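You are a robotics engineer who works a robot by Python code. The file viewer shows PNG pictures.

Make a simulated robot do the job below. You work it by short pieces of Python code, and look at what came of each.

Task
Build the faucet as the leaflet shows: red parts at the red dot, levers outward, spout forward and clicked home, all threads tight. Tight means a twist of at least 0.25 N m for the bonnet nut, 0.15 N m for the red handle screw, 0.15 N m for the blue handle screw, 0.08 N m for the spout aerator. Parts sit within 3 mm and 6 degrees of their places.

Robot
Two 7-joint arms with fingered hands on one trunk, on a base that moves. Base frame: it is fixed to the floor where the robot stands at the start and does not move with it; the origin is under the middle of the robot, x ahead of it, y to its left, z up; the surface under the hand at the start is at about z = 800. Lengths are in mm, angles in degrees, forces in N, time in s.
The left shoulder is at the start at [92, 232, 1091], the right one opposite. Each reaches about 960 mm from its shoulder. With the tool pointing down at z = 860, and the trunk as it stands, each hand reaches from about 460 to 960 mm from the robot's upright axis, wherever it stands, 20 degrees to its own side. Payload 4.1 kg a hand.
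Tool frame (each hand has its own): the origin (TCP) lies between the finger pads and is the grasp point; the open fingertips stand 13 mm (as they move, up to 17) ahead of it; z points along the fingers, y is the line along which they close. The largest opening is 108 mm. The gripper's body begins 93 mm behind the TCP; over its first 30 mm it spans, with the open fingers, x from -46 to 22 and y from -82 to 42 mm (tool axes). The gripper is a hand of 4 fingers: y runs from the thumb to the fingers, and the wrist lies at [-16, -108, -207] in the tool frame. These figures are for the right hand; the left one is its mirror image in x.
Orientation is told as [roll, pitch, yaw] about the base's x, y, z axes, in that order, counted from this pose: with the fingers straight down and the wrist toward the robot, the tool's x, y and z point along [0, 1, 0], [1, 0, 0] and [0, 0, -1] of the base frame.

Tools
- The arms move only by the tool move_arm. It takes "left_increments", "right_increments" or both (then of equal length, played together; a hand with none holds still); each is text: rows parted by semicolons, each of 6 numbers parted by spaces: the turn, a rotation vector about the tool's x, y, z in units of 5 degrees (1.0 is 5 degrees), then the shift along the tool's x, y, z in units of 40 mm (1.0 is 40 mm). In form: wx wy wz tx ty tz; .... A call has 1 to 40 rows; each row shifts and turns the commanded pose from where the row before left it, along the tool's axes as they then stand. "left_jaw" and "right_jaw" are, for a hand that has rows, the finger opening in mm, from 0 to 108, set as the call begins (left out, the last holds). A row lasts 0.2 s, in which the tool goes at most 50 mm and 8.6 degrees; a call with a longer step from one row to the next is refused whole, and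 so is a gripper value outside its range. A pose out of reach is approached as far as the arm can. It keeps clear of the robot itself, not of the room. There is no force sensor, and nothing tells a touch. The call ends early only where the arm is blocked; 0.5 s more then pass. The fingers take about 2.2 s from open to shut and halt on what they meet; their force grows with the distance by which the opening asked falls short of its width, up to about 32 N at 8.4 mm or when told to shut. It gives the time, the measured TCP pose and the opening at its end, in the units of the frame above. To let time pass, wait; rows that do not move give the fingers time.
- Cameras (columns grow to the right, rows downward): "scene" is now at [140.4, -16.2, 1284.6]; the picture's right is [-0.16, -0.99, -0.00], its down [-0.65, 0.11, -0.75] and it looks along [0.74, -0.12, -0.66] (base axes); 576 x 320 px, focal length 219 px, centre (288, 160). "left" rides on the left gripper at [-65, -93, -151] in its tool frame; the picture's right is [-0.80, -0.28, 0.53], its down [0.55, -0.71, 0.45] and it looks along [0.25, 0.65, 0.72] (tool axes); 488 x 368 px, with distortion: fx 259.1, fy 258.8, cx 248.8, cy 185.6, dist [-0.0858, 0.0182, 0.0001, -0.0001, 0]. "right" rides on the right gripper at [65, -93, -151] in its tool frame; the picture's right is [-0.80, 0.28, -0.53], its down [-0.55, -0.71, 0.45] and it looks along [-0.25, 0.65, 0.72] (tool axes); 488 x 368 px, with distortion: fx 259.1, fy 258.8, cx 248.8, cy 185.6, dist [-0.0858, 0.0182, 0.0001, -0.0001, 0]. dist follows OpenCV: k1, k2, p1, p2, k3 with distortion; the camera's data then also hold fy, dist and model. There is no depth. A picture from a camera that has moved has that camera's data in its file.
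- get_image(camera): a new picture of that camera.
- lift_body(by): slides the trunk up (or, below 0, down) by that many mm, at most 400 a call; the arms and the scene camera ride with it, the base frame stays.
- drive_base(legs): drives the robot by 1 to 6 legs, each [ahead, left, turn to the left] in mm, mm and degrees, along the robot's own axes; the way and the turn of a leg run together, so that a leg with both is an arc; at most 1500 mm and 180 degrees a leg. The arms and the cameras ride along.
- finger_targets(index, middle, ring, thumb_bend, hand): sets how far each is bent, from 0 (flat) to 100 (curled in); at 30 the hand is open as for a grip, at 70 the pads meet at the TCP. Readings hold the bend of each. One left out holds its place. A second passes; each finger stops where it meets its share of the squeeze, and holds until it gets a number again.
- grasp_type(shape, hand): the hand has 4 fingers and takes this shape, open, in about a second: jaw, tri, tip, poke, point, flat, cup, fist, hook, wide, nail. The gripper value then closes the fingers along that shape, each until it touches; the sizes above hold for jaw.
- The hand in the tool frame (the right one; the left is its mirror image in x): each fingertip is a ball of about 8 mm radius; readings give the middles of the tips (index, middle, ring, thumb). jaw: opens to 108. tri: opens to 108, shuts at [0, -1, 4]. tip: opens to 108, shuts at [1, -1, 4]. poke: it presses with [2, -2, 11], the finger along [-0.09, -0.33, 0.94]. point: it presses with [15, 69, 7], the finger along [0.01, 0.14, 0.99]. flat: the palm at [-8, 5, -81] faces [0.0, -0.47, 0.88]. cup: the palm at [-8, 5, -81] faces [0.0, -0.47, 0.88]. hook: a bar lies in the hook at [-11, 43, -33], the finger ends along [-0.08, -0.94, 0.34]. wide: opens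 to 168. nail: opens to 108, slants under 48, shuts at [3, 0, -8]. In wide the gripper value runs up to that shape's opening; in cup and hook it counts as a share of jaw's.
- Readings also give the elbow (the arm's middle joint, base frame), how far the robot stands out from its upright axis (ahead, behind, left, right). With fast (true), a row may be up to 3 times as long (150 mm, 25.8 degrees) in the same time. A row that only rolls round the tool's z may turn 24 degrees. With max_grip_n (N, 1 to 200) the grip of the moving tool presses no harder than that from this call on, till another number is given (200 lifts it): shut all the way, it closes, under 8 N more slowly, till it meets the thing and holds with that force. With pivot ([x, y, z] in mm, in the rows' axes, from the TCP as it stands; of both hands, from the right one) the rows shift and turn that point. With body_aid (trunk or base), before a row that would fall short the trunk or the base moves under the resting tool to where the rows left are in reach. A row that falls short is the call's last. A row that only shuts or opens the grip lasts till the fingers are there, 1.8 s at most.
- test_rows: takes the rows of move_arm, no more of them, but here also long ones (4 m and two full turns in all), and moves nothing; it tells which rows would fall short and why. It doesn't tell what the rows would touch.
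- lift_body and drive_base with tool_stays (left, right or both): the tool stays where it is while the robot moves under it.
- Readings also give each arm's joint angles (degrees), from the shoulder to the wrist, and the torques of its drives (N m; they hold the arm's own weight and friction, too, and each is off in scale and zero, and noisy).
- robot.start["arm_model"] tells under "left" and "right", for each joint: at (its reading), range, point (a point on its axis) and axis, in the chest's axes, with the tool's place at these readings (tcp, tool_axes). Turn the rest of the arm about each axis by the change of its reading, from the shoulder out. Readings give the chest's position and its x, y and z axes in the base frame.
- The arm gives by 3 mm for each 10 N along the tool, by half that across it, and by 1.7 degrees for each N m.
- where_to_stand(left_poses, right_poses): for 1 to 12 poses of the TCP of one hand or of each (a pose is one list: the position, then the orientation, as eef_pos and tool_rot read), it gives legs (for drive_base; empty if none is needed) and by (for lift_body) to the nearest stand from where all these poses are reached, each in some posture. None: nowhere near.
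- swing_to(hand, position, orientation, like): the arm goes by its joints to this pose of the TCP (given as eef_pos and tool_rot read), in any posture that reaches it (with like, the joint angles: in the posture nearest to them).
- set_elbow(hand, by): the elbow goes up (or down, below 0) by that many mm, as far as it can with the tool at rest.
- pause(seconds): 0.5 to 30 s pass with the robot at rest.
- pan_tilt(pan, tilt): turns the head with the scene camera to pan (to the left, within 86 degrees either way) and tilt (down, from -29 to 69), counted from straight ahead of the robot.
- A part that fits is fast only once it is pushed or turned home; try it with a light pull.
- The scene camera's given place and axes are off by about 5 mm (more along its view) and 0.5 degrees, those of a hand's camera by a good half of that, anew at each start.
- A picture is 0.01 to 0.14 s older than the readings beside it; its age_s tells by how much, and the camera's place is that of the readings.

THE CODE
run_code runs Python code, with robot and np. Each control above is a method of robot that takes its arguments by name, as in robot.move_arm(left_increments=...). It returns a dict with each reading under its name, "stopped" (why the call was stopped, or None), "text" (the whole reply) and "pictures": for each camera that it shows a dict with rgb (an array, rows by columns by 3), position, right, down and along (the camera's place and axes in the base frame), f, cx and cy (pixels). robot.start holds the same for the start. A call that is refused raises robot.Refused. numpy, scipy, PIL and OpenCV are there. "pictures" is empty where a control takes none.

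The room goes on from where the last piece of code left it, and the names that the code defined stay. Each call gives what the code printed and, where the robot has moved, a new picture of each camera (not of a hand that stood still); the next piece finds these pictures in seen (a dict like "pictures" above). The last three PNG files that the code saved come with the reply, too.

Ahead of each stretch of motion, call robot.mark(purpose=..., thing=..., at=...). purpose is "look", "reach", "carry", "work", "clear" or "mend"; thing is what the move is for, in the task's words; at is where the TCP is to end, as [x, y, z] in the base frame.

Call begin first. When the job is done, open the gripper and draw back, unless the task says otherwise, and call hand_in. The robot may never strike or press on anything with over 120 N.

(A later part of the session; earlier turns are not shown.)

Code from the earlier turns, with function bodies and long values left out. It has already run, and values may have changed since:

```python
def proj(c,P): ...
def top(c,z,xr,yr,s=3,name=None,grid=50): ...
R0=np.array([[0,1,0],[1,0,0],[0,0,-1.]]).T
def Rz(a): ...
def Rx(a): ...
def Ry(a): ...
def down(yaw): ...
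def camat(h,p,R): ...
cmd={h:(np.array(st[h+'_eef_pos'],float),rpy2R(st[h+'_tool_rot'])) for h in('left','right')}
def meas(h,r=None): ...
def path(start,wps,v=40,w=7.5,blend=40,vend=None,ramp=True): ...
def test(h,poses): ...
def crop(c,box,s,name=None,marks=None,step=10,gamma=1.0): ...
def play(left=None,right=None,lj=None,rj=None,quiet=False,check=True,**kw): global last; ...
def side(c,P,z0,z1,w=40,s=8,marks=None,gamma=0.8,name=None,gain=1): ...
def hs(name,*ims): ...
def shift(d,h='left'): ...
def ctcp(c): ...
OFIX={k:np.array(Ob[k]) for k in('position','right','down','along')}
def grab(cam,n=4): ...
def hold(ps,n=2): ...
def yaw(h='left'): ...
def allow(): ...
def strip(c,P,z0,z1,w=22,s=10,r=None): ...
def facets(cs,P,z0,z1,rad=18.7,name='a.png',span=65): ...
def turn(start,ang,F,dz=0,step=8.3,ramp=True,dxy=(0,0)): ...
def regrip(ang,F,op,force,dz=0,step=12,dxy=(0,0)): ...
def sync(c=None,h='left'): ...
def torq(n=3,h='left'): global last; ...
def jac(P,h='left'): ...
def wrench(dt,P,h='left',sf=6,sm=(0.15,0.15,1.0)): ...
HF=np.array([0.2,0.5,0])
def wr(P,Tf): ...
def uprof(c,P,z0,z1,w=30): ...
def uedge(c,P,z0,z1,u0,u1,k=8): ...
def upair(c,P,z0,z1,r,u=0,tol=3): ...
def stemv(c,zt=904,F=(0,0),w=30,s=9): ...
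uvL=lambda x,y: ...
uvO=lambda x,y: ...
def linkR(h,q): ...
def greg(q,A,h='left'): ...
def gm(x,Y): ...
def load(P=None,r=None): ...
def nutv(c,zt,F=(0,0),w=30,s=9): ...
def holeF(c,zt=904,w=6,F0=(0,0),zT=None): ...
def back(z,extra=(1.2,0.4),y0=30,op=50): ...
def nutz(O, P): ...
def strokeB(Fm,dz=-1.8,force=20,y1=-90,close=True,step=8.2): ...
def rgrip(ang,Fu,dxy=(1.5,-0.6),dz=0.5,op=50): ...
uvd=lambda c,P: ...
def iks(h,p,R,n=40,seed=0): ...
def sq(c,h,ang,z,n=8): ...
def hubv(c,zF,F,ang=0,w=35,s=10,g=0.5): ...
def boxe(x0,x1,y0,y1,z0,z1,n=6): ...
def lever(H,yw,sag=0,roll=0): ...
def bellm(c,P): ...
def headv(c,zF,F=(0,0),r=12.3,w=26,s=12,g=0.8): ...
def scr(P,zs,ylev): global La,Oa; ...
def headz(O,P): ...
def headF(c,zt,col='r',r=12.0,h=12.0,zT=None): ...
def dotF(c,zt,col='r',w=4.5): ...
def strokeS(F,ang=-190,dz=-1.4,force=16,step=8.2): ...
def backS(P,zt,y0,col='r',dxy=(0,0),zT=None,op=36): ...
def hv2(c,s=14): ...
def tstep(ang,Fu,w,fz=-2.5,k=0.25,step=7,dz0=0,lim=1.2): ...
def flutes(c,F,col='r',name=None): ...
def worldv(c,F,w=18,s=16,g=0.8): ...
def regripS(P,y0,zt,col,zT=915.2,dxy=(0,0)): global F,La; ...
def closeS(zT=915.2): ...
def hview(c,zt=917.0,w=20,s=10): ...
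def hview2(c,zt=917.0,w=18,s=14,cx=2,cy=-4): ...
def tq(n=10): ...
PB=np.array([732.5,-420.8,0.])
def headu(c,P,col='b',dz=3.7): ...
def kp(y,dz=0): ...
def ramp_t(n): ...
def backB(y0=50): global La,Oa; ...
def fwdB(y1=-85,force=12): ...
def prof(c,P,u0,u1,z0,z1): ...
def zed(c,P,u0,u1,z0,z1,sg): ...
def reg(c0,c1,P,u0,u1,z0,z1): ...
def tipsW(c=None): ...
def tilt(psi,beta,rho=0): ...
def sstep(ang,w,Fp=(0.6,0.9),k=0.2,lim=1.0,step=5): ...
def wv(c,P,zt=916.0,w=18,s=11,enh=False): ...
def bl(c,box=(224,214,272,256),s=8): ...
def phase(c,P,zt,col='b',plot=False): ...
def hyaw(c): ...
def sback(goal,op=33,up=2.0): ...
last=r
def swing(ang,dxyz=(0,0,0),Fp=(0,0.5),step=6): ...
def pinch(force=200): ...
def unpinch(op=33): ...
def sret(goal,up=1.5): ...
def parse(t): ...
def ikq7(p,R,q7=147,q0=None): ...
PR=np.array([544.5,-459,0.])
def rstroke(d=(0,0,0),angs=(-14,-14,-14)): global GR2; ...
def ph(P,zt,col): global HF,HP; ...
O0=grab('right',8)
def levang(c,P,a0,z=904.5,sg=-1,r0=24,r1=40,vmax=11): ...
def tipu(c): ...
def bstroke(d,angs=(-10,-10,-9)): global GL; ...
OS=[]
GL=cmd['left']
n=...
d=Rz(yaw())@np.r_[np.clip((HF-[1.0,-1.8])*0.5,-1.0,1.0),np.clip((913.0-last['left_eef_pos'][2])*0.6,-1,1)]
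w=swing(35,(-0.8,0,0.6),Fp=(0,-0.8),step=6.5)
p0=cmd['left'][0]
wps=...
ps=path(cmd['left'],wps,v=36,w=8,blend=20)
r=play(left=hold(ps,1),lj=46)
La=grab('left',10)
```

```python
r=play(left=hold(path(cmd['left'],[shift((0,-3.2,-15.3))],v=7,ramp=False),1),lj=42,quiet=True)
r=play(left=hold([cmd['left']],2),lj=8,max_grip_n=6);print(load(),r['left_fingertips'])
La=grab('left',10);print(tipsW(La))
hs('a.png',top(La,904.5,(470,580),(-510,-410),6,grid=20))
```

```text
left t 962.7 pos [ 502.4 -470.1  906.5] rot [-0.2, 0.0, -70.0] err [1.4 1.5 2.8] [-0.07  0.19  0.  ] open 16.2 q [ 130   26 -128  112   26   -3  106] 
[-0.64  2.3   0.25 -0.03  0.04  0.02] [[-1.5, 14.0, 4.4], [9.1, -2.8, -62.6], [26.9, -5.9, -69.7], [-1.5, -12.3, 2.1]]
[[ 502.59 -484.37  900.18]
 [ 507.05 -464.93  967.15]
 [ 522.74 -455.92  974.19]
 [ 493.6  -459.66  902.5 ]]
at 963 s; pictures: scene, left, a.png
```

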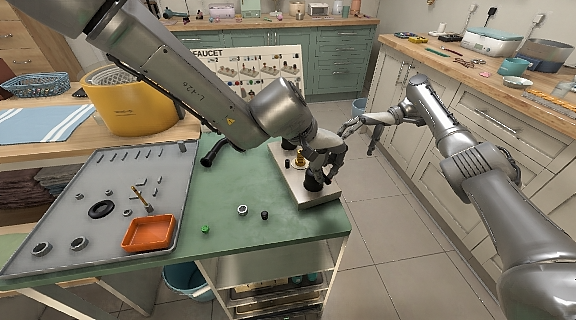

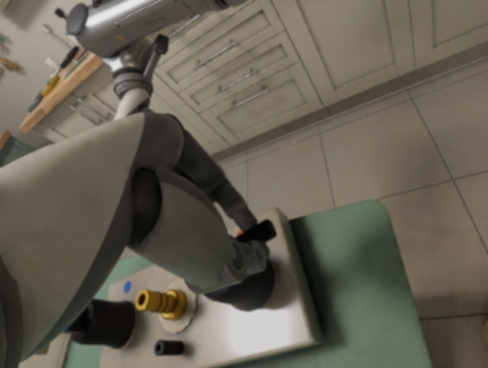

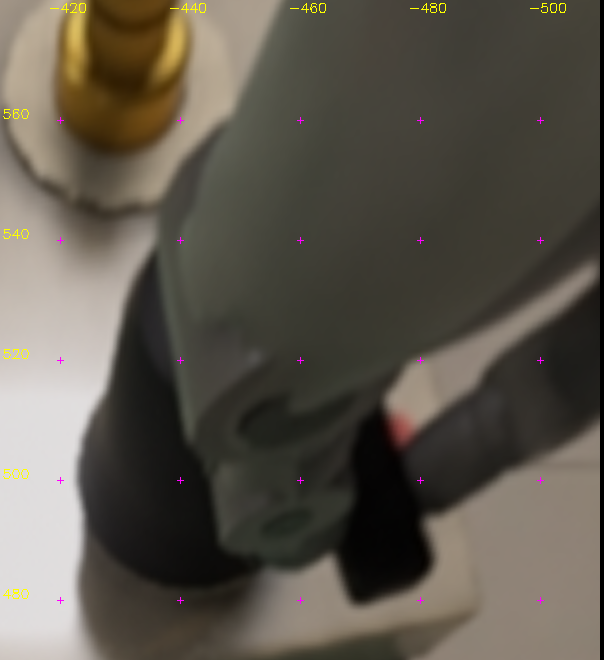

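```python
ims=[]
for i in range(2):
    r=play(left=hold([shift((-0.4,2.2,0))],1),quiet=True);w=load();print(w,r['left_eef_pos'])
    La=grab('left',10);ims.append(top(La,904.5,(470,540),(-505,-435),8,grid=20))
    if w[1]>6:break
hs('a.png',*ims)
```

```text
[-0.11  3.62 -1.11 -0.02  0.09  0.02] [500.7, -468.8, 905.8]
[-0.97  6.53 -0.45 -0.    0.04  0.12] [500.1, -466.6, 905.8]
at 965 s; pictures: scene, left, a.png
```

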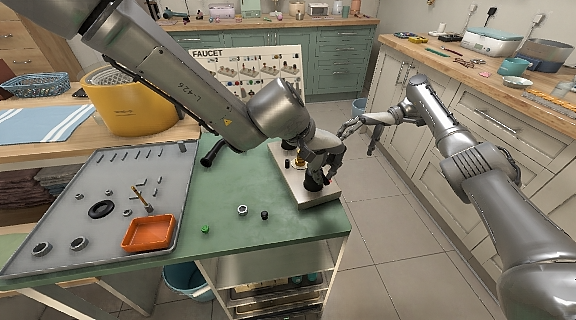

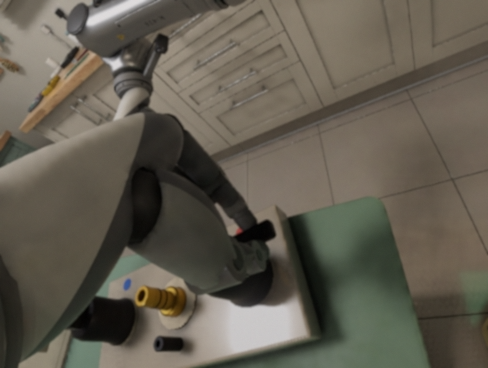

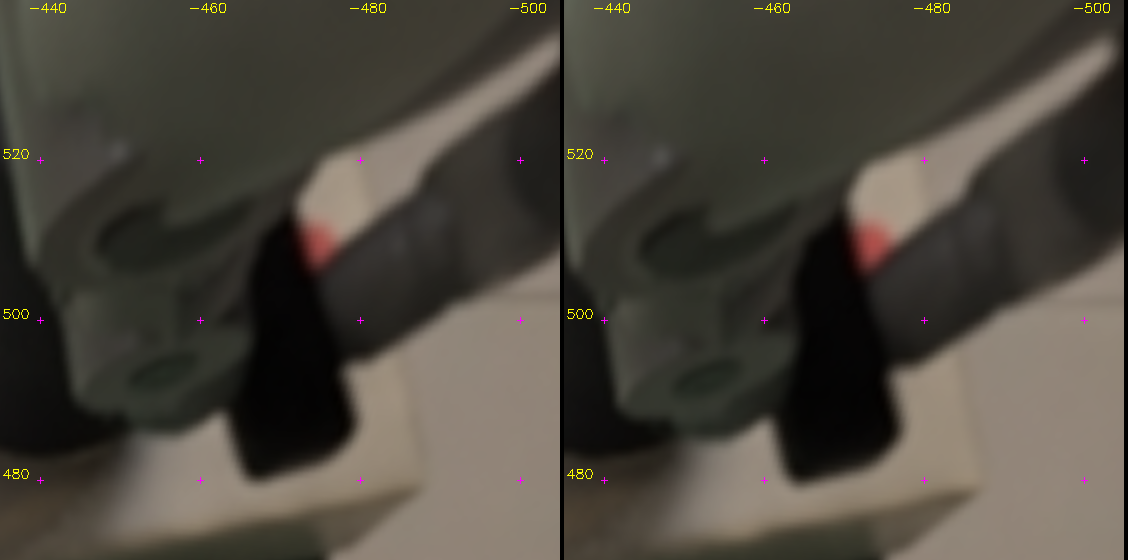

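```python
r=play(left=[shift((0.2,-1.0,0))],lj=42,quiet=True,max_grip_n=200)
r=play(left=hold(path(cmd['left'],[shift((0,0,15))],v=10,ramp=False),1),quiet=True)
La=grab('left',10);print(levang(La,(545,-458),194,sg=1,r0=25,r1=55,vmax=14))
hs('a.png',top(La,904.5,(470,580),(-510,-410),6,grid=20),top(La,833.5,(460,640),(-540,-360),4,grid=20))
```

```text
(193.3, 6.3)
at 967 s; pictures: scene, left, a.png
```

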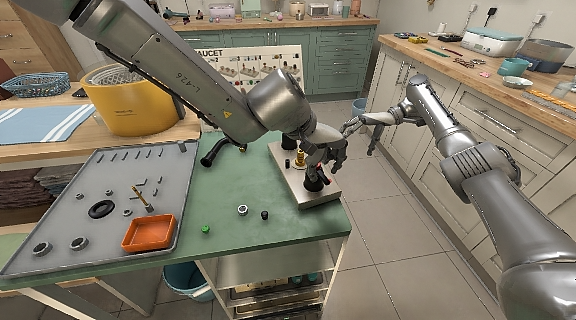

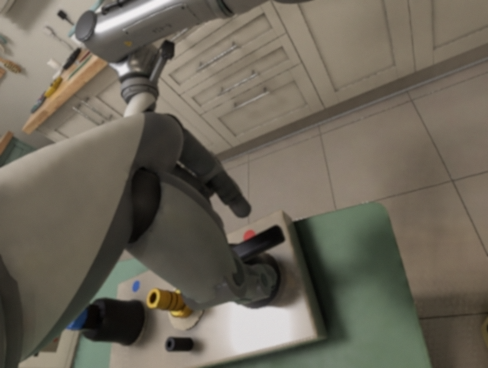

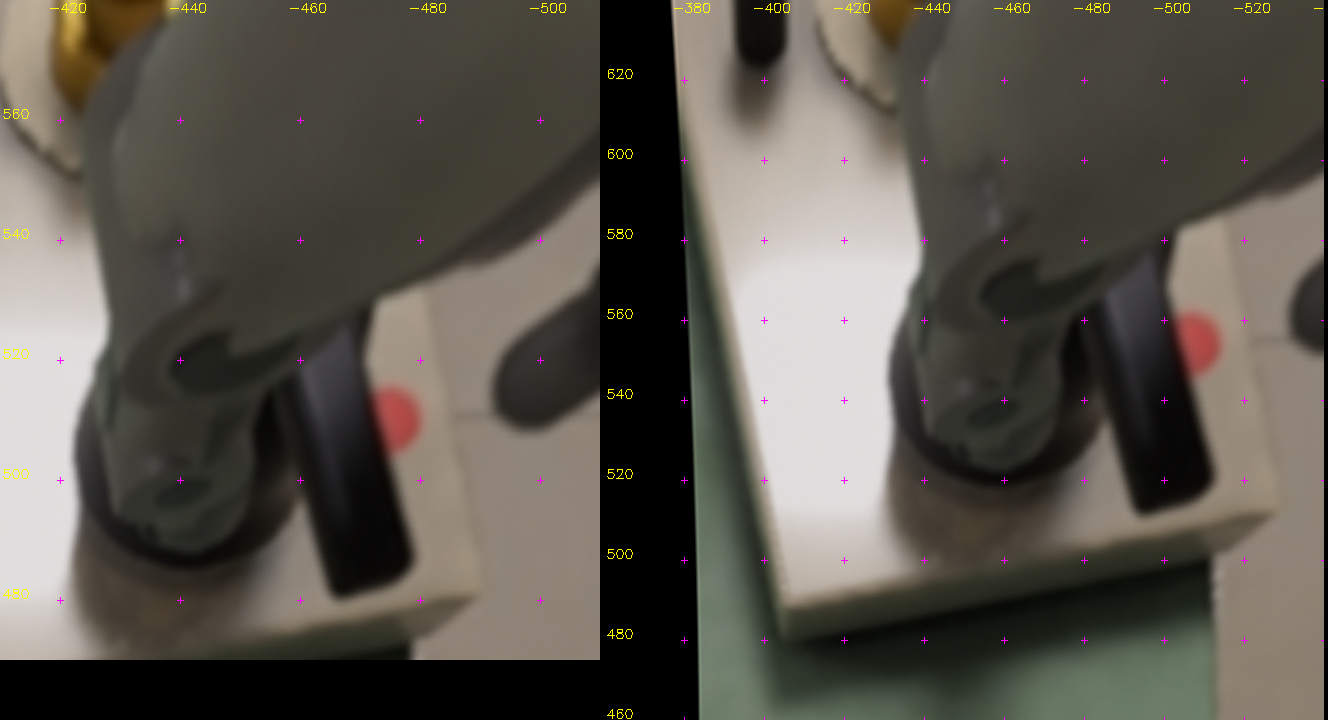

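```python
robot.mark(purpose='mend',thing='blue lever',at=[774,-411,904])
sync(La);p0=cmd['left'][0]
wps=[(p0+[5,0,38],cmd['left'][1]),((765,-413,957),down(-58)),((774,-413,935),down(-58)),((774,-413,918),down(-58))]
r=play(left=hold(path(cmd['left'],wps,v=42,w=8,blend=20),1),lj=48);print(r['left_elbow'])
La=grab('left',10);print(ctcp(La)[0],tipsW(La),levang(La,(730,-422),4))
hs('a.png',top(La,904.5,(690,810),(-470,-370),6,grid=20))
```

```text
left t 970.1 pos [ 773.  -412.6  920.2] rot [0.2, 0.0, -58.2] err [-1.   0.4  2.2] [ 0.11 -0.17 -0.2 ] open 48.8 q [ 113   18 -138   52    8   36  127] 
[453.0, -128.9, 1216.4]
[ 772.22 -412.54  919.63] [[ 788.11 -439.04  916.23]
 [ 778.34 -403.    971.26]
 [ 791.01 -392.36  980.62]
 [ 757.48 -383.67  916.14]] (3.6, -6.3)
at 970 s; pictures: scene, left, a.png
```

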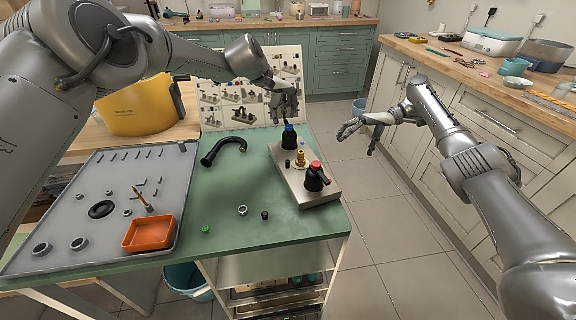

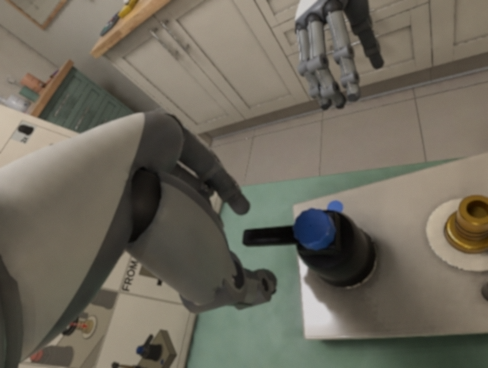

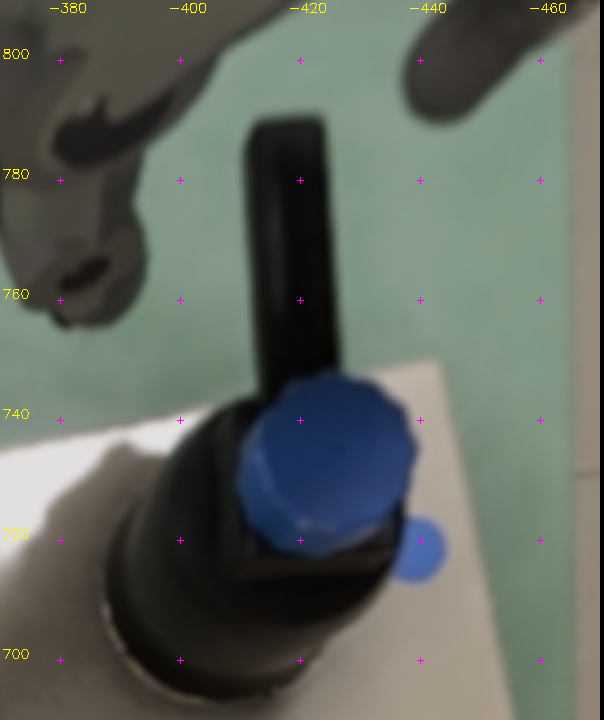

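```python
r=play(left=hold(path(cmd['left'],[shift((1,0,-15.3))],v=8,ramp=False),1),lj=44,quiet=True)
r=play(left=hold([cmd['left']],2),lj=8,max_grip_n=9,quiet=True);w=load();print(w,r['left_opening'])
ims=[]
for i in range(4):
    La=grab('left',10);a=levang(La,(730,-421.5),8,r0=22,r1=38,vmax=13);print('  lever',a,tipu(grab('right',6)));ims.append(top(La,904.5,(700,800),(-460,-380),4.5,grid=20))
    if a[0]>13 or w[1]>6.5 or i==3:break
    r=play(left=hold([shift((-0.4,2.3,0))],1),quiet=True);w=load();print(w,r['left_eef_pos'])
hs('a.png',*ims)
```

```text
[-1.61  2.38  0.6  -0.04  0.06 -0.04] 21.4
  lever (6.2, -6.4) 57.55
[-1.42  3.28 -0.55 -0.25  0.19 -0.12] [773.7, -413.8, 904.7]
  lever (8.2, -6.7) 56.9
[-1.9   2.2   0.2  -0.04  0.08 -0.09] [772.9, -409.2, 903.4]
  lever (12.3, -4.6) 55.45
[-2.13  1.31  0.22 -0.17  0.07 -0.06] [773.8, -407.0, 903.6]
  lever (18.2, -0.1) 52.7
at 976 s; pictures: scene, left, a.png
```

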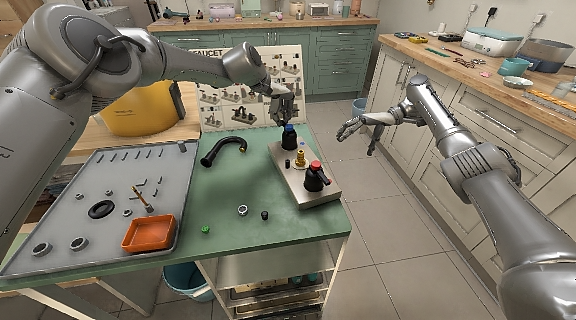

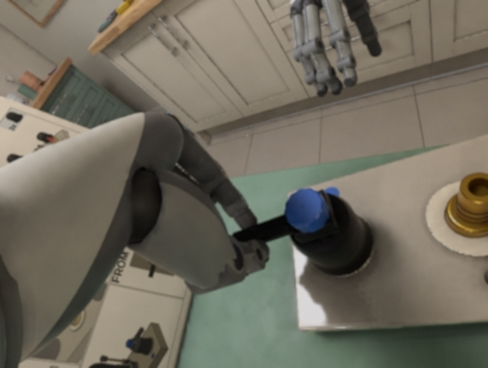

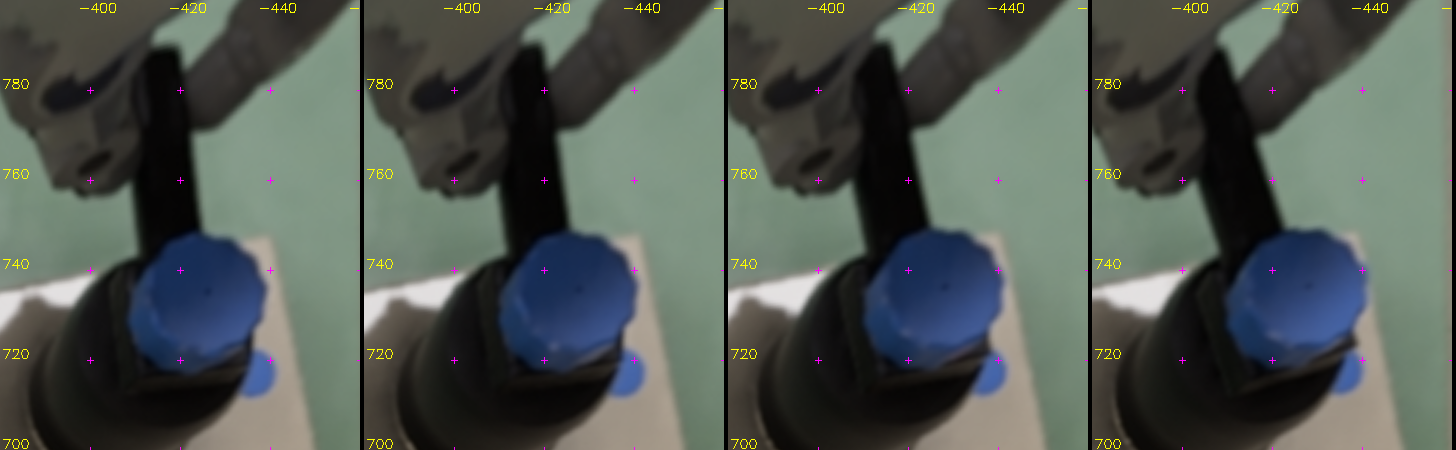

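```python
r=play(left=hold([shift((0.5,-2.9,0))],1),quiet=True);print(load())
La=grab('left',10);a=levang(La,(730,-421.5),14,r0=22,r1=38,vmax=13);print(a)
if a[0]>16: 
    r=play(left=hold([shift((0.2,-1.3,0))],1),quiet=True);print(load())
r=play(left=[cmd['left']],lj=40,quiet=True,max_grip_n=200)
La=grab('left',10);print(levang(La,(730,-421.5),14,r0=22,r1=55,vmax=11),tipu(grab('right',6)))
hs('a.png',top(La,904.5,(690,810),(-470,-370),6,grid=20))
```

```text
[ 0.44 -2.13 -1.58 -0.34  0.2  -0.3 ]
(16.9, -3.8)
[-0.97 -3.24  0.1  -0.3   0.14 -0.19]
(17.2, -4.1) 50.2
at 979 s; pictures: scene, left, a.png
```

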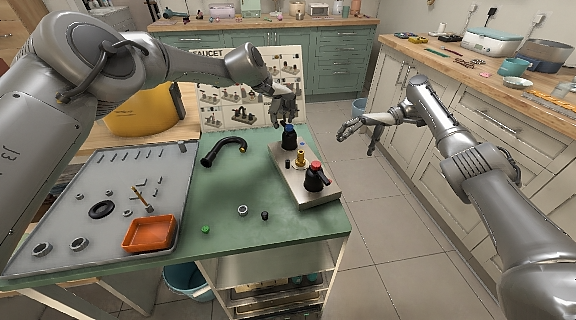

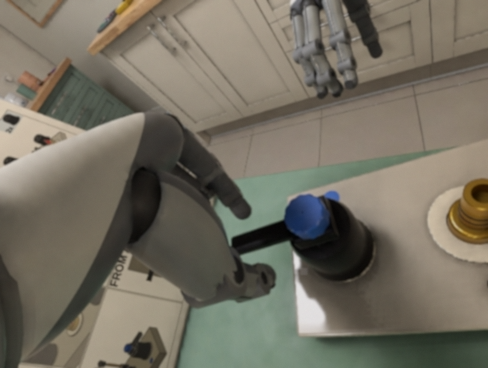

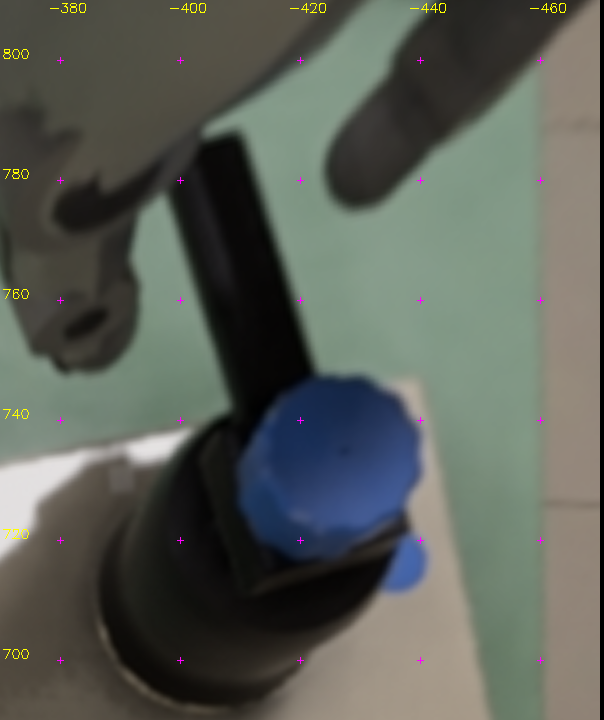

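```python
r=play(left=hold([shift((0,-0.5,0))],2),lj=8,max_grip_n=12,quiet=True);w=load();print(w,r['left_opening'])
ims=[]
for i in range(4):
    La=grab('left',10);a=levang(La,(730,-421.5),14,r0=22,r1=38,vmax=13);print('  lever',a);ims.append(top(La,904.5,(700,800),(-460,-380),4.5,grid=20))
    if a[0]<15 or w[1]<-6.5 or i==3:break
    r=play(left=[shift((0.3,-1.3,0))],quiet=True);w=load();print(w,r['left_eef_pos'])
hs('a.png',*ims)
```

```text
[-1.05 -0.73  2.36 -0.11  0.03 -0.05] 10.7
  lever (2.3, -7.8)
at 981 s; pictures: scene, left, a.png
```

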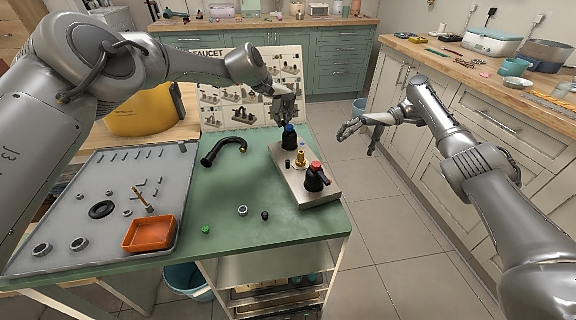

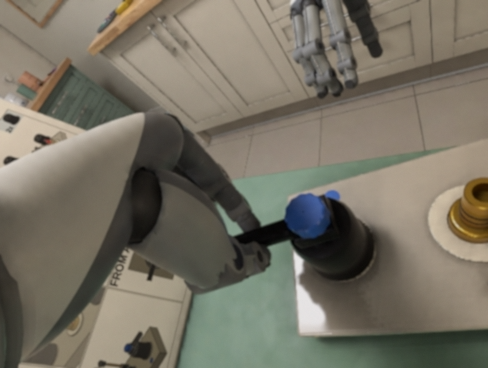

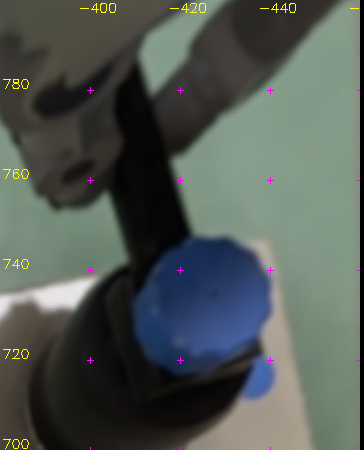

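```python
ims=[]
for i in range(3):
    r=play(left=[shift((0.3,-1.4,0.2))],quiet=True);w=load();print(w,r['left_eef_pos'],r['left_opening'])
    La=grab('left',10);a=levang(La,(729.5,-421.5),14,r0=20,r1=32,vmax=11);print('  lever',a);ims.append(top(La,904.5,(700,800),(-460,-380),6,grid=20))
    if 10<a[0]<14.5 or w[1]<-6:break
hs('a.png',*ims)
```

```text
[-0.92 -2.88  2.33 -0.25  0.19 -0.21] [775.0, -411.4, 902.4] 11.2
  lever (16.9, -6.0)
[-0.04 -5.06  2.43 -0.26  0.23 -0.2 ] [775.3, -410.9, 903.0] 11.8
  lever (16.5, -5.4)
[ 0.27 -4.88  3.39 -0.26  0.2  -0.18] [776.1, -413.3, 903.0] 12.5
  lever (15.5, -5.3)
at 983 s; pictures: scene, left, a.png
```

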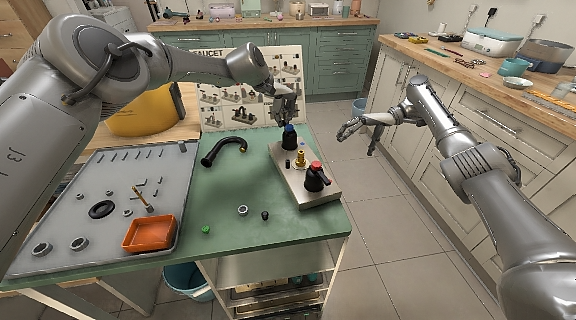

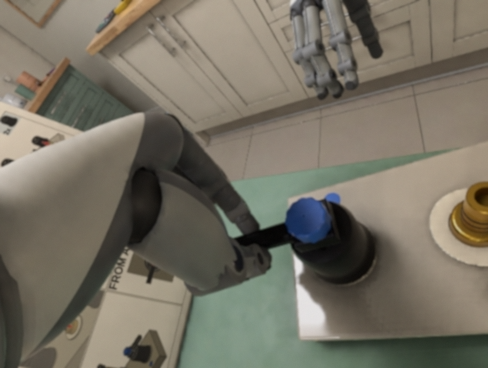

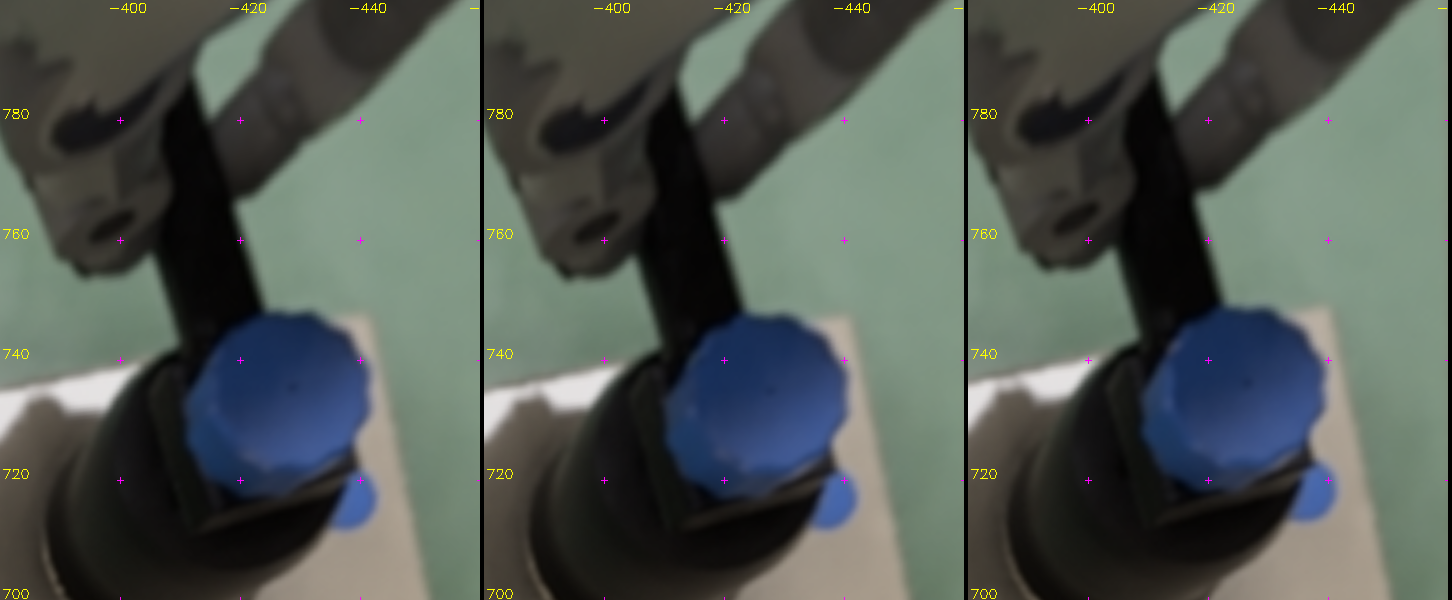

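```python
r=play(left=[shift((0.2,-1.0,-0.5))],quiet=True);print(load())
r=play(left=[shift((-0.5,2.0,0))],lj=42,quiet=True,max_grip_n=200)
La=grab('left',10);print(levang(La,(730,-421.5),14,r0=22,r1=55,vmax=11),tipu(grab('right',6)))
hs('b.png',top(La,904.5,(690,810),(-470,-370),6,grid=20))
robot.mark(purpose='mend',thing='blue handle screw',at=[730.5,-419.5,913.5])
sync(La);p0=cmd['left'][0]
wps=[(p0+[0,0,32],cmd['left'][1]),((745,-415,955),tilt(-15,45,-1)),((731,-419.7,945),tilt(9,72,-2)),((731,-419.7,922),tilt(9,72,-2))]
r=play(left=hold(path(cmd['left'],wps,v=36,w=8,blend=20),1),lj=38);print(r['left_elbow'],load())
HW=np.array([730.8,-421.4]);CS=[];OS=[];ph(PB,916.0,'b');print('tip',tipu(OS[-1]))
hs('a.png',side(OS[-1],PB,880,950,65,8,None,0.7))
```

```text
[ 1.   -5.16  3.47 -0.36  0.24 -0.29]
(15.2, -6.6) 63.5
left t 989.4 pos [ 730.6 -421.   924.5] rot [-72.1, -2.0, 8.8] err [-0.4 -1.3  2.5] [-0.1  -0.02 -0.2 ] open 39.9 q [ 59  32 -66  95   2 -30 145] 
[419.5, 55.2, 927.6] [ 1.34 -1.29 -0.26  0.01  0.14 -0.17]
   phase (13.1, 0.107, array([ 730.7, -422.2])) in hand 4.4 head in F [ 0.1 -0.2] by pose [0.2 0.1] 924.6
tip 52.3
at 989 s; pictures: scene, left, b.png, a.png
```

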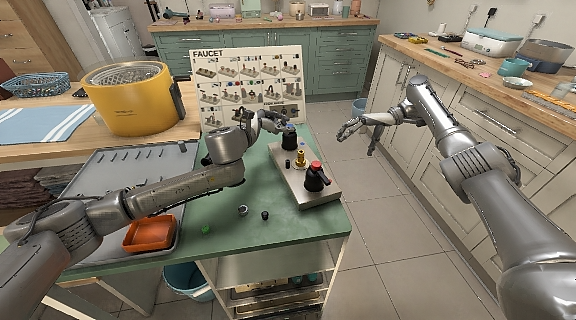

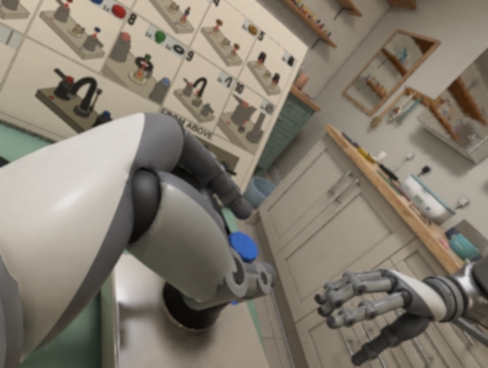

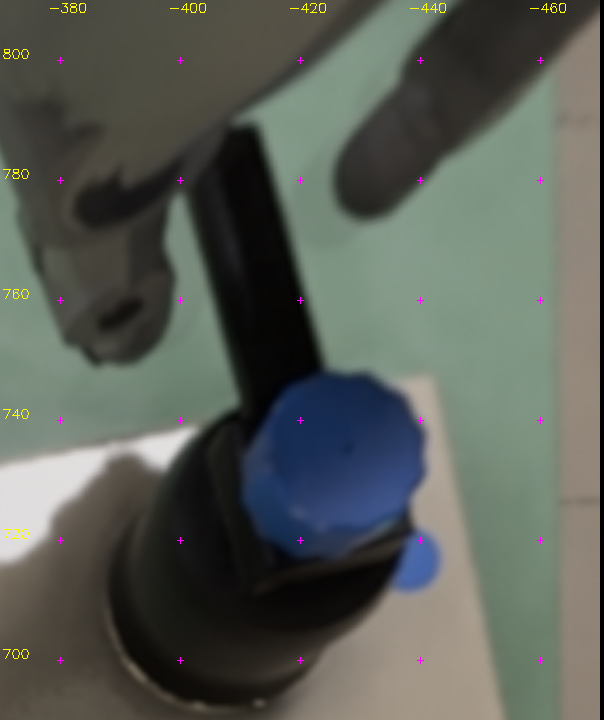

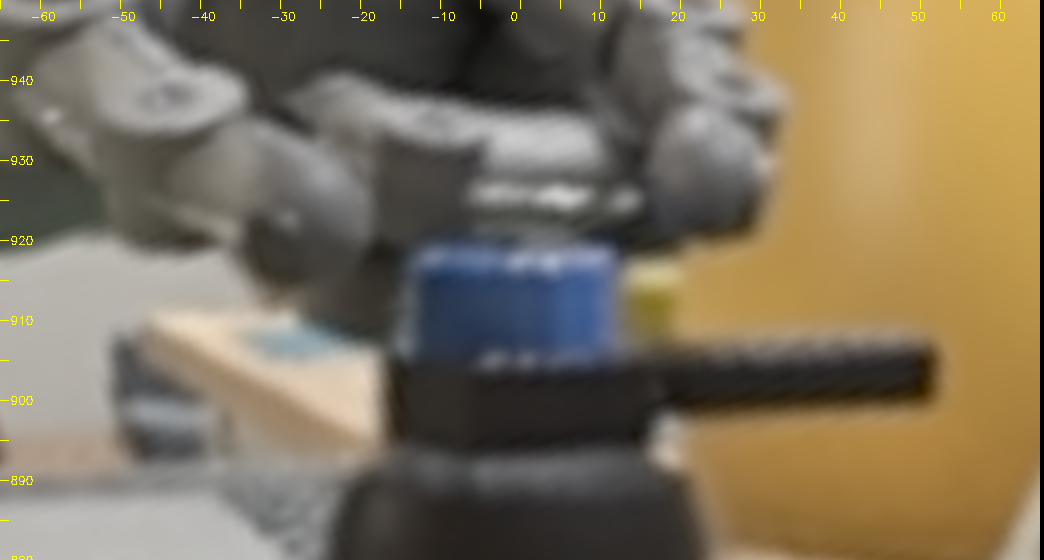

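```python
r=robot.set_elbow(hand='left',by=40);last=r;print(r['left_elbow'],r['left_joint angles'])
play(left=hold(path(cmd['left'],[shift((-0.2,1.7,-10.8))],v=5,ramp=False),1),lj=32,quiet=True);ph(PB,916.0,'b');print(last['left_elbow'],load(),last['left_eef_pos'])
hs('a.png',side(OS[-1],PB,890,940,45,11,None,0.7))
```

```text
[430.9, 63.9, 964.7] [65.0, 35.5, -74.3, 93.3, -6.0, -27.7, 160.8]
   phase (13.3, 0.14, array([ 729.9, -422.4])) in hand 4.6 head in F [-0.1 -3.3] by pose [ 0.1 -3.2] 911.9
[425.4, 63.4, 941.8] [ 2.89 -1.35 -2.25 -0.14  0.07 -0.09] [730.9, -417.5, 911.1]
at 991 s; pictures: scene, left, a.png
```

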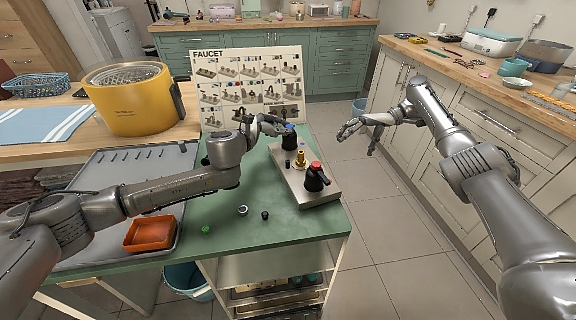

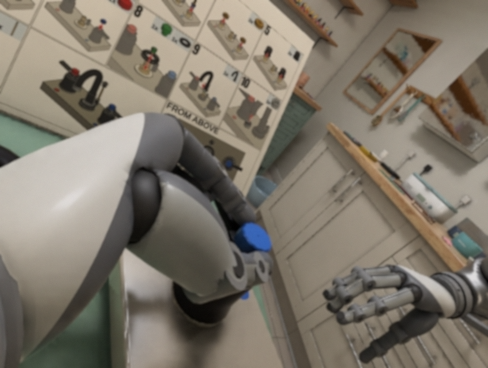

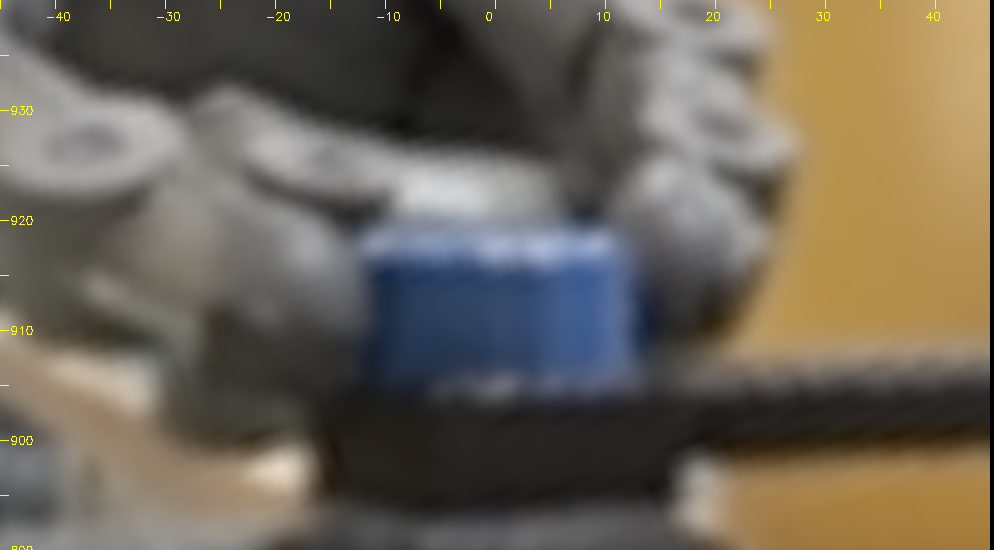

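```python
def bstroke(d,angs=(-10,-10,-9),R=None,fz=-0.5):
    global GL
    play(left=hold([(cmd['left'][0]+d,cmd['left'][1] if R is None else R)],1),lj=0,max_grip_n=200,quiet=True);w=load();print('grip',w,last['left_opening']);GL=cmd['left'];n=1
    ph(PB,916.0,'b');t0=tipu(OS[-1]);print('   tip',t0)
    for a in angs:
        w=sstep(a,(w-[0,0,fz,0,0,0])*[0.7,0.7,1.0,1,1,1],Fp=(0,-0.8),step=5);ph(PB,916.0,'b');n+=1;t=tipu(OS[-1]);print('   tip',t)
        if np.hypot(*w[:2])>9 or w[2]<-8 or t>54.6:break
    hs('a.png',*[side(c,PB,890,930,30,6.3,None,0.7) for c in OS[-n:]])
bstroke(np.array([0,-1.3,0.2]),R=tilt(9,72,-1))
```

```text
grip [ 3.12 -3.33  1.5  -0.1   0.09 -0.03] 26.0
   phase (15.0, 0.075, array([ 732.5, -421.8])) in hand 6.4 head in F [ 0.7 -3.9] by pose [-1.1 -2.9] 912.2
   tip 52.25
yaw -1 [-72.1, -1.0, -0.9] [732.1, -418.8, 911.3] load [-1.62 -2.01  2.38  0.02  0.04  0.24] open 23.3 [-1.1, 16.2, 2.5] [-0.2, -18.6, 1.9] [ 64.  36. -72.  89.   6. -14. 147.] [429.8, 65.4, 956.0]
   phase (13.1, 0.067, array([ 730.6, -420.7])) in hand 14.0 head in F [-0.1 -2. ] by pose [-0.6 -2.6] 911.5
   tip 52.45
yaw -11 [-71.8, -0.5, -11.0] [732.1, -419.1, 910.6] load [ 4.77 -2.83  1.32  0.04  0.04 -0.65] open 27.5 [-7.6, 15.6, 3.0] [1.0, -18.1, 2.4] [ 70.  37. -80.  82.  12.   3. 145.] [439.6, 59.2, 995.2]
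   phase (3.1, 0.104, array([ 729.5, -419.8])) in hand 14.1 head in F [-1.8 -0.7] by pose [-0.5 -2.3] 910.7
   tip 52.45
yaw -20 [-72.5, -1.1, -20.2] [725.9, -420.9, 917.5] load [ 20.71  -1.81 -15.52  -0.46   0.63  -2.44] open 21.8 [-4.1, -3.6, -3.1] [-0.6, -10.6, 1.4] [ 75.  35. -87.  74.  15.  19. 145.] [450.8, 41.3, 1018.1]
   phase (24.0, 0.978, array([ 728.8, -418.3])) in hand 14.5 head in F [2.5 4. ] by pose [5.1 1.5] 918.1
   tip 52.7
at 996 s; pictures: scene, left, a.png
```

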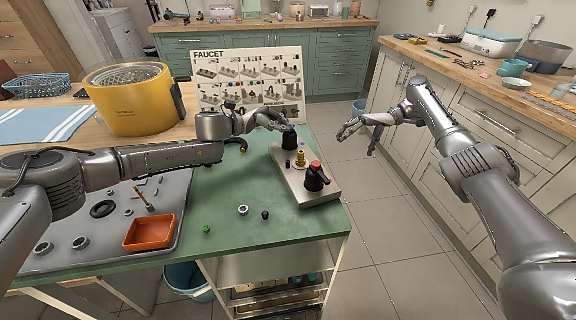

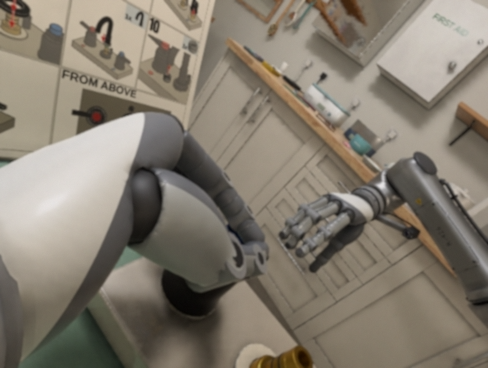

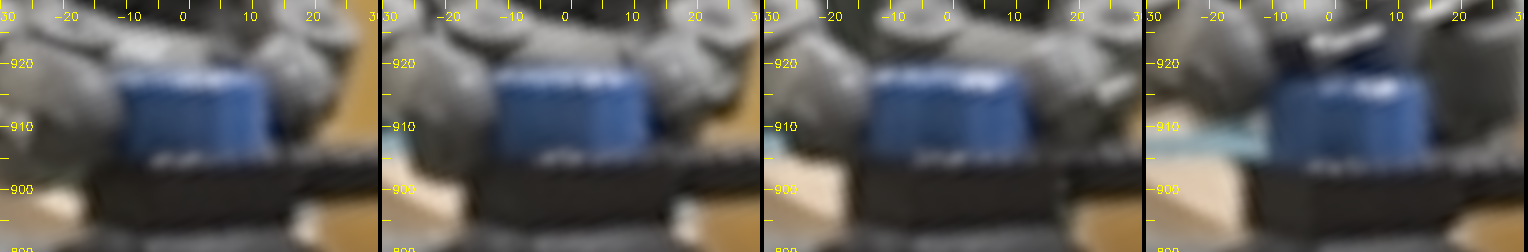

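```python
play(left=hold([shift((-1,0,8))],1),lj=40,quiet=True);print(last['left_eef_pos'],load())
ph(PB,916.0,'b');print('tip',tipu(OS[-1]),upair(OS[-1],PB,865,880,23.3,0,3),reg(O0,OS[-1],PB,-35,35,820,850)[0],reg(O0,OS[-1],PR,-35,35,820,850)[0])
for beta in(-50,-65):
    for psi in(-45,-60,-80,-100,-115):
        s=iks('left',(731,-421,912),tilt(psi,beta),n=8)
        print(beta,psi,[(round(m),q.round().astype(int).tolist(),e.round().astype(int).tolist()) for m,q,e in s[:3]])
```

```text
[730.1, -419.6, 920.4] [ 0.94 -0.29  0.26 -0.3   0.02 -0.12]
   phase (0.6, 0.064, array([ 731.5, -423.1])) in hand 20.5 head in F [ 3.4 -3.7] by pose [ 1.7 -1.9] 921.2
tip 52.55 (-23.8, 23.7, -0.05) [-0.22 -0.03] [ 0.51 -0.28]
-50 -45 [(33, [91, 15, -87, 86, 31, -82, 38], [475, -117, 1082]), (22, [106, 14, -92, 70, -131, 69, -150], [459, -152, 1178]), (16, [62, -7, -43, 76, -10, -88, -3], [403, -194, 894])]
-50 -60 [(43, [85, 21, -82, 93, 25, -72, 26], [476, -69, 1056]), (22, [59, -1, -44, 86, 0, -82, -13], [408, -151, 879]), (18, [107, 21, -95, 78, -131, 55, -154], [461, -112, 1198])]
-50 -80 [(46, [72, 23, -66, 97, 26, -60, -2], [461, -25, 982]), (26, [55, 3, -38, 94, 15, -73, -33], [403, -116, 861]), (18, [66, 18, -39, 85, -146, 64, 145], [451, -46, 947])]
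-50 -100 [(46, [66, 23, -42, 78, -118, 51, 117], [451, -11, 958]), (43, [61, 20, -46, 97, 44, -58, -42], [436, -26, 916]), (42, [102, 34, -105, 78, -75, 8, 126], [462, -16, 1184])]
-50 -115 [(58, [83, 35, -80, 72, -57, 27, 80], [466, 22, 1073]), (50, [69, 27, -51, 70, -87, 45, 89], [456, 4, 983]), (50, [70, 29, -56, 94, 72, -44, -59], [454, 18, 987])]
-65 -45 [(27, [90, 11, -92, 83, 21, -88, 36], [471, -141, 1066]), (10, [56, -13, -41, 71, -32, -81, -11], [367, -221, 861]), (9, [53, -14, -21, 85, 145, 81, 145], [362, -220, 854])]
-65 -60 [(37, [80, 17, -83, 91, 8, -78, 22], [471, -82, 1016]), (17, [52, -6, -43, 84, -20, -74, -21], [373, -172, 840]), (14, [103, 18, -93, 83, -150, 68, -152], [466, -125, 1167])]
-65 -80 [(41, [62, 18, -62, 97, 4, -61, -10], [435, -39, 911]), (25, [48, 2, -41, 96, -1, -64, -37], [375, -115, 825]), (8, [103, 27, -96, 92, -156, 47, -154], [466, -65, 1184])]
-65 -100 [(41, [53, 18, -47, 101, 26, -49, -45], [408, -23, 867]), (35, [98, 35, -112, 91, -26, -22, 65], [465, 0, 1158]), (32, [59, 23, -40, 86, -132, 42, 116], [432, 3, 917])]
-65 -115 [(59, [77, 36, -78, 79, -62, 12, 71], [456, 46, 1037]), (48, [59, 25, -41, 77, -98, 39, 80], [429, 12, 916]), (45, [62, 30, -56, 99, 54, -33, -58], [433, 36, 939])]
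at 997 s; pictures: scene, left
```

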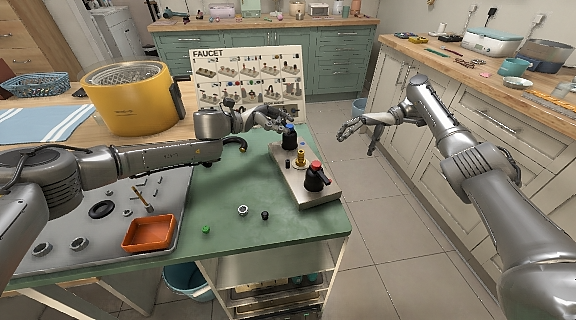

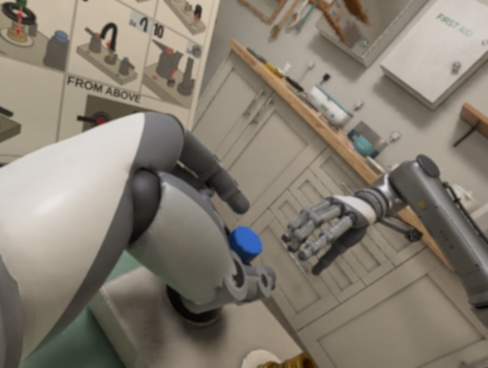

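```python
sret((np.array([730.3,-419.8,920.5]),tilt(9,70,1.5)),0)
print(cmd['right'],meas('right'),OFIX is not None)
Rr=cmd['right'][1];tipr=np.array(last['right_fingertips'][0])
sync(None,'right');gR=np.array([783.5,-424.7,901.0])-Rr@tipr;print(gR)
psr=path(cmd['right'],[(gR+[0,-75,3],Rr),(gR+[0,-14,0],Rr)],v=34,blend=30)
test('right',psr+[(gR,Rr)])
```

```text
back [731.7, -420.7, 921.4] [429.1, 61.6, 957.6] [ 0.88 -1.72 -0.17]
(array([ 707., -650.,  825.]), array([[-0.93,  0.31, -0.19],
       [ 0.19,  0.85,  0.49],
       [ 0.31,  0.42, -0.85]])) (array([ 706. , -650.4,  823.6]), array([[-0.93,  0.31, -0.19],
       [ 0.18,  0.85,  0.49],
       [ 0.31,  0.42, -0.85]])) True
[ 773.68 -480.04  875.87]
right hand would fall short: row 5 (row 5: the arm is stretched; short by 32.0 mm and 0.0 degrees; another posture of the arm reaches the last pose; with body_aid the robot looks for a place from which the rows are in reach)
right fingertips at the last pose, as now bent (base frame): [[784.0, -424.0, 902.0], [802.0, -427.0, 897.0], [819.0, -432.0, 894.0], [761.0, -532.0, 847.0]]
at 998 s; pictures: scene, left
```

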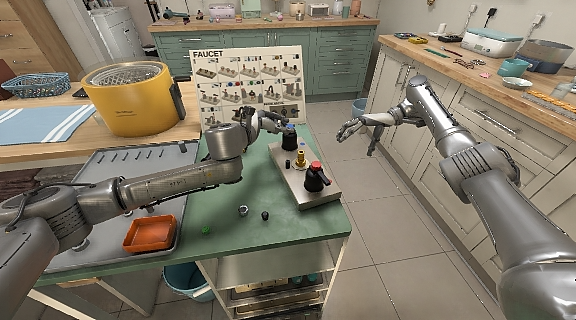

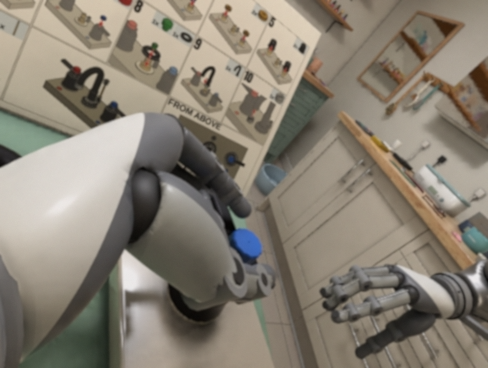

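```python
for rpy in((20,-25,60),(10,-25,60),(15,-30,55),(10,-25,50)):
    Rr=Rz(rpy[2])@Ry(rpy[1])@Rx(rpy[0])@R0;gR=np.array([783.5,-424.7,901.0])-Rr@tipr
    psr=path(cmd['right'],[(gR+[-30,-70,3],Rr),(gR+[0,-14,0],Rr)],v=34,blend=30)
    c=camat('right',gR,Rr);print(rpy,gR,c['position'],proj(c,np.array([[731,-421,912.],[731,-421,840]])).round());test('right',psr+[(gR,Rr)])
```

```text
(20, -25, 60) [ 764.22 -477.5   875.87] [ 678.33 -606.55  984.51] [[201. 151.]
 [181. 223.]]
every row is in reach
right fingertips at the last pose, as now bent (base frame): [[784.0, -424.0, 902.0], [801.0, -430.0, 896.0], [818.0, -438.0, 894.0], [743.0, -526.0, 847.0]]
(10, -25, 60) [ 763.64 -477.98  877.39] [ 654.13 -591.35  982.23] [[207. 145.]
 [174. 215.]]
every row is in reach
right fingertips at the last pose, as now bent (base frame): [[784.0, -424.0, 902.0], [801.0, -432.0, 899.0], [817.0, -441.0, 900.0], [743.0, -528.0, 849.0]]
(15, -30, 55) [ 760.75 -473.94  871.87] [ 647.6  -593.52  965.33] [[206. 147.]
 [176. 224.]]
every row is in reach
right fingertips at the last pose, as now bent (base frame): [[784.0, -424.0, 902.0], [801.0, -432.0, 898.0], [816.0, -442.0, 897.0], [737.0, -519.0, 839.0]]
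(10, -25, 50) [ 754.69 -473.72  877.39] [ 627.15 -566.35  982.23] [[210. 151.]
 [175. 222.]]
every row is in reach
right fingertips at the last pose, as now bent (base frame): [[784.0, -424.0, 902.0], [800.0, -434.0, 899.0], [814.0, -447.0, 900.0], [725.0, -519.0, 850.0]]
at 998 s; pictures: scene
```

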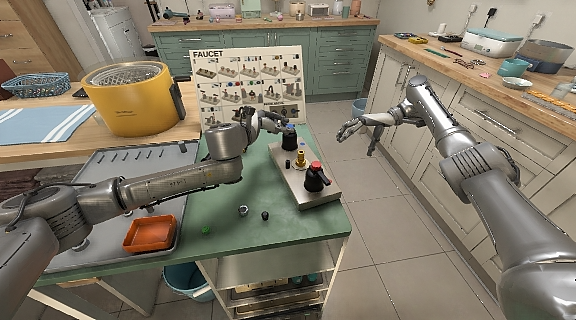

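```python
robot.mark(purpose='mend',thing='blue lever',at=[763.6,-478,877.4])
OF0=OFIX;OFIX=None
Rr=Rz(60)@Ry(-25)@Rx(10)@R0;gR=np.array([783.5,-424.7,901.0])-Rr@tipr
psr=path(cmd['right'],[(gR+[-30,-70,3],Rr),(gR+[3,-14,0],Rr)],v=34,blend=30)
r=play(right=hold(psr,1))
Oa=grab('right',10);La=grab('left',8)
def tipsR(c): p,R=ctcp(c);return p+np.array(last['right_fingertips'])@R.T
print(tipsR(Oa))
hs('a.png',crop(Oa,(150,100,330,260),5),top(Oa,903,(700,830),(-480,-370),5,grid=20))
```

```text
right t 1001.0 pos [ 767.5 -492.1  877.2] rot [10.4, -24.8, 60.1] err [ 0.86 -0.12 -0.19] [0.01 0.41 0.27] open 107.8 q [ 54  42 -22  75  99 -68 -35] 
[[ 787.65 -438.33  901.75]
 [ 805.04 -445.91  899.31]
 [ 821.53 -454.58  899.64]
 [ 746.86 -541.39  849.64]]
at 1001 s; pictures: scene, right, a.png
```

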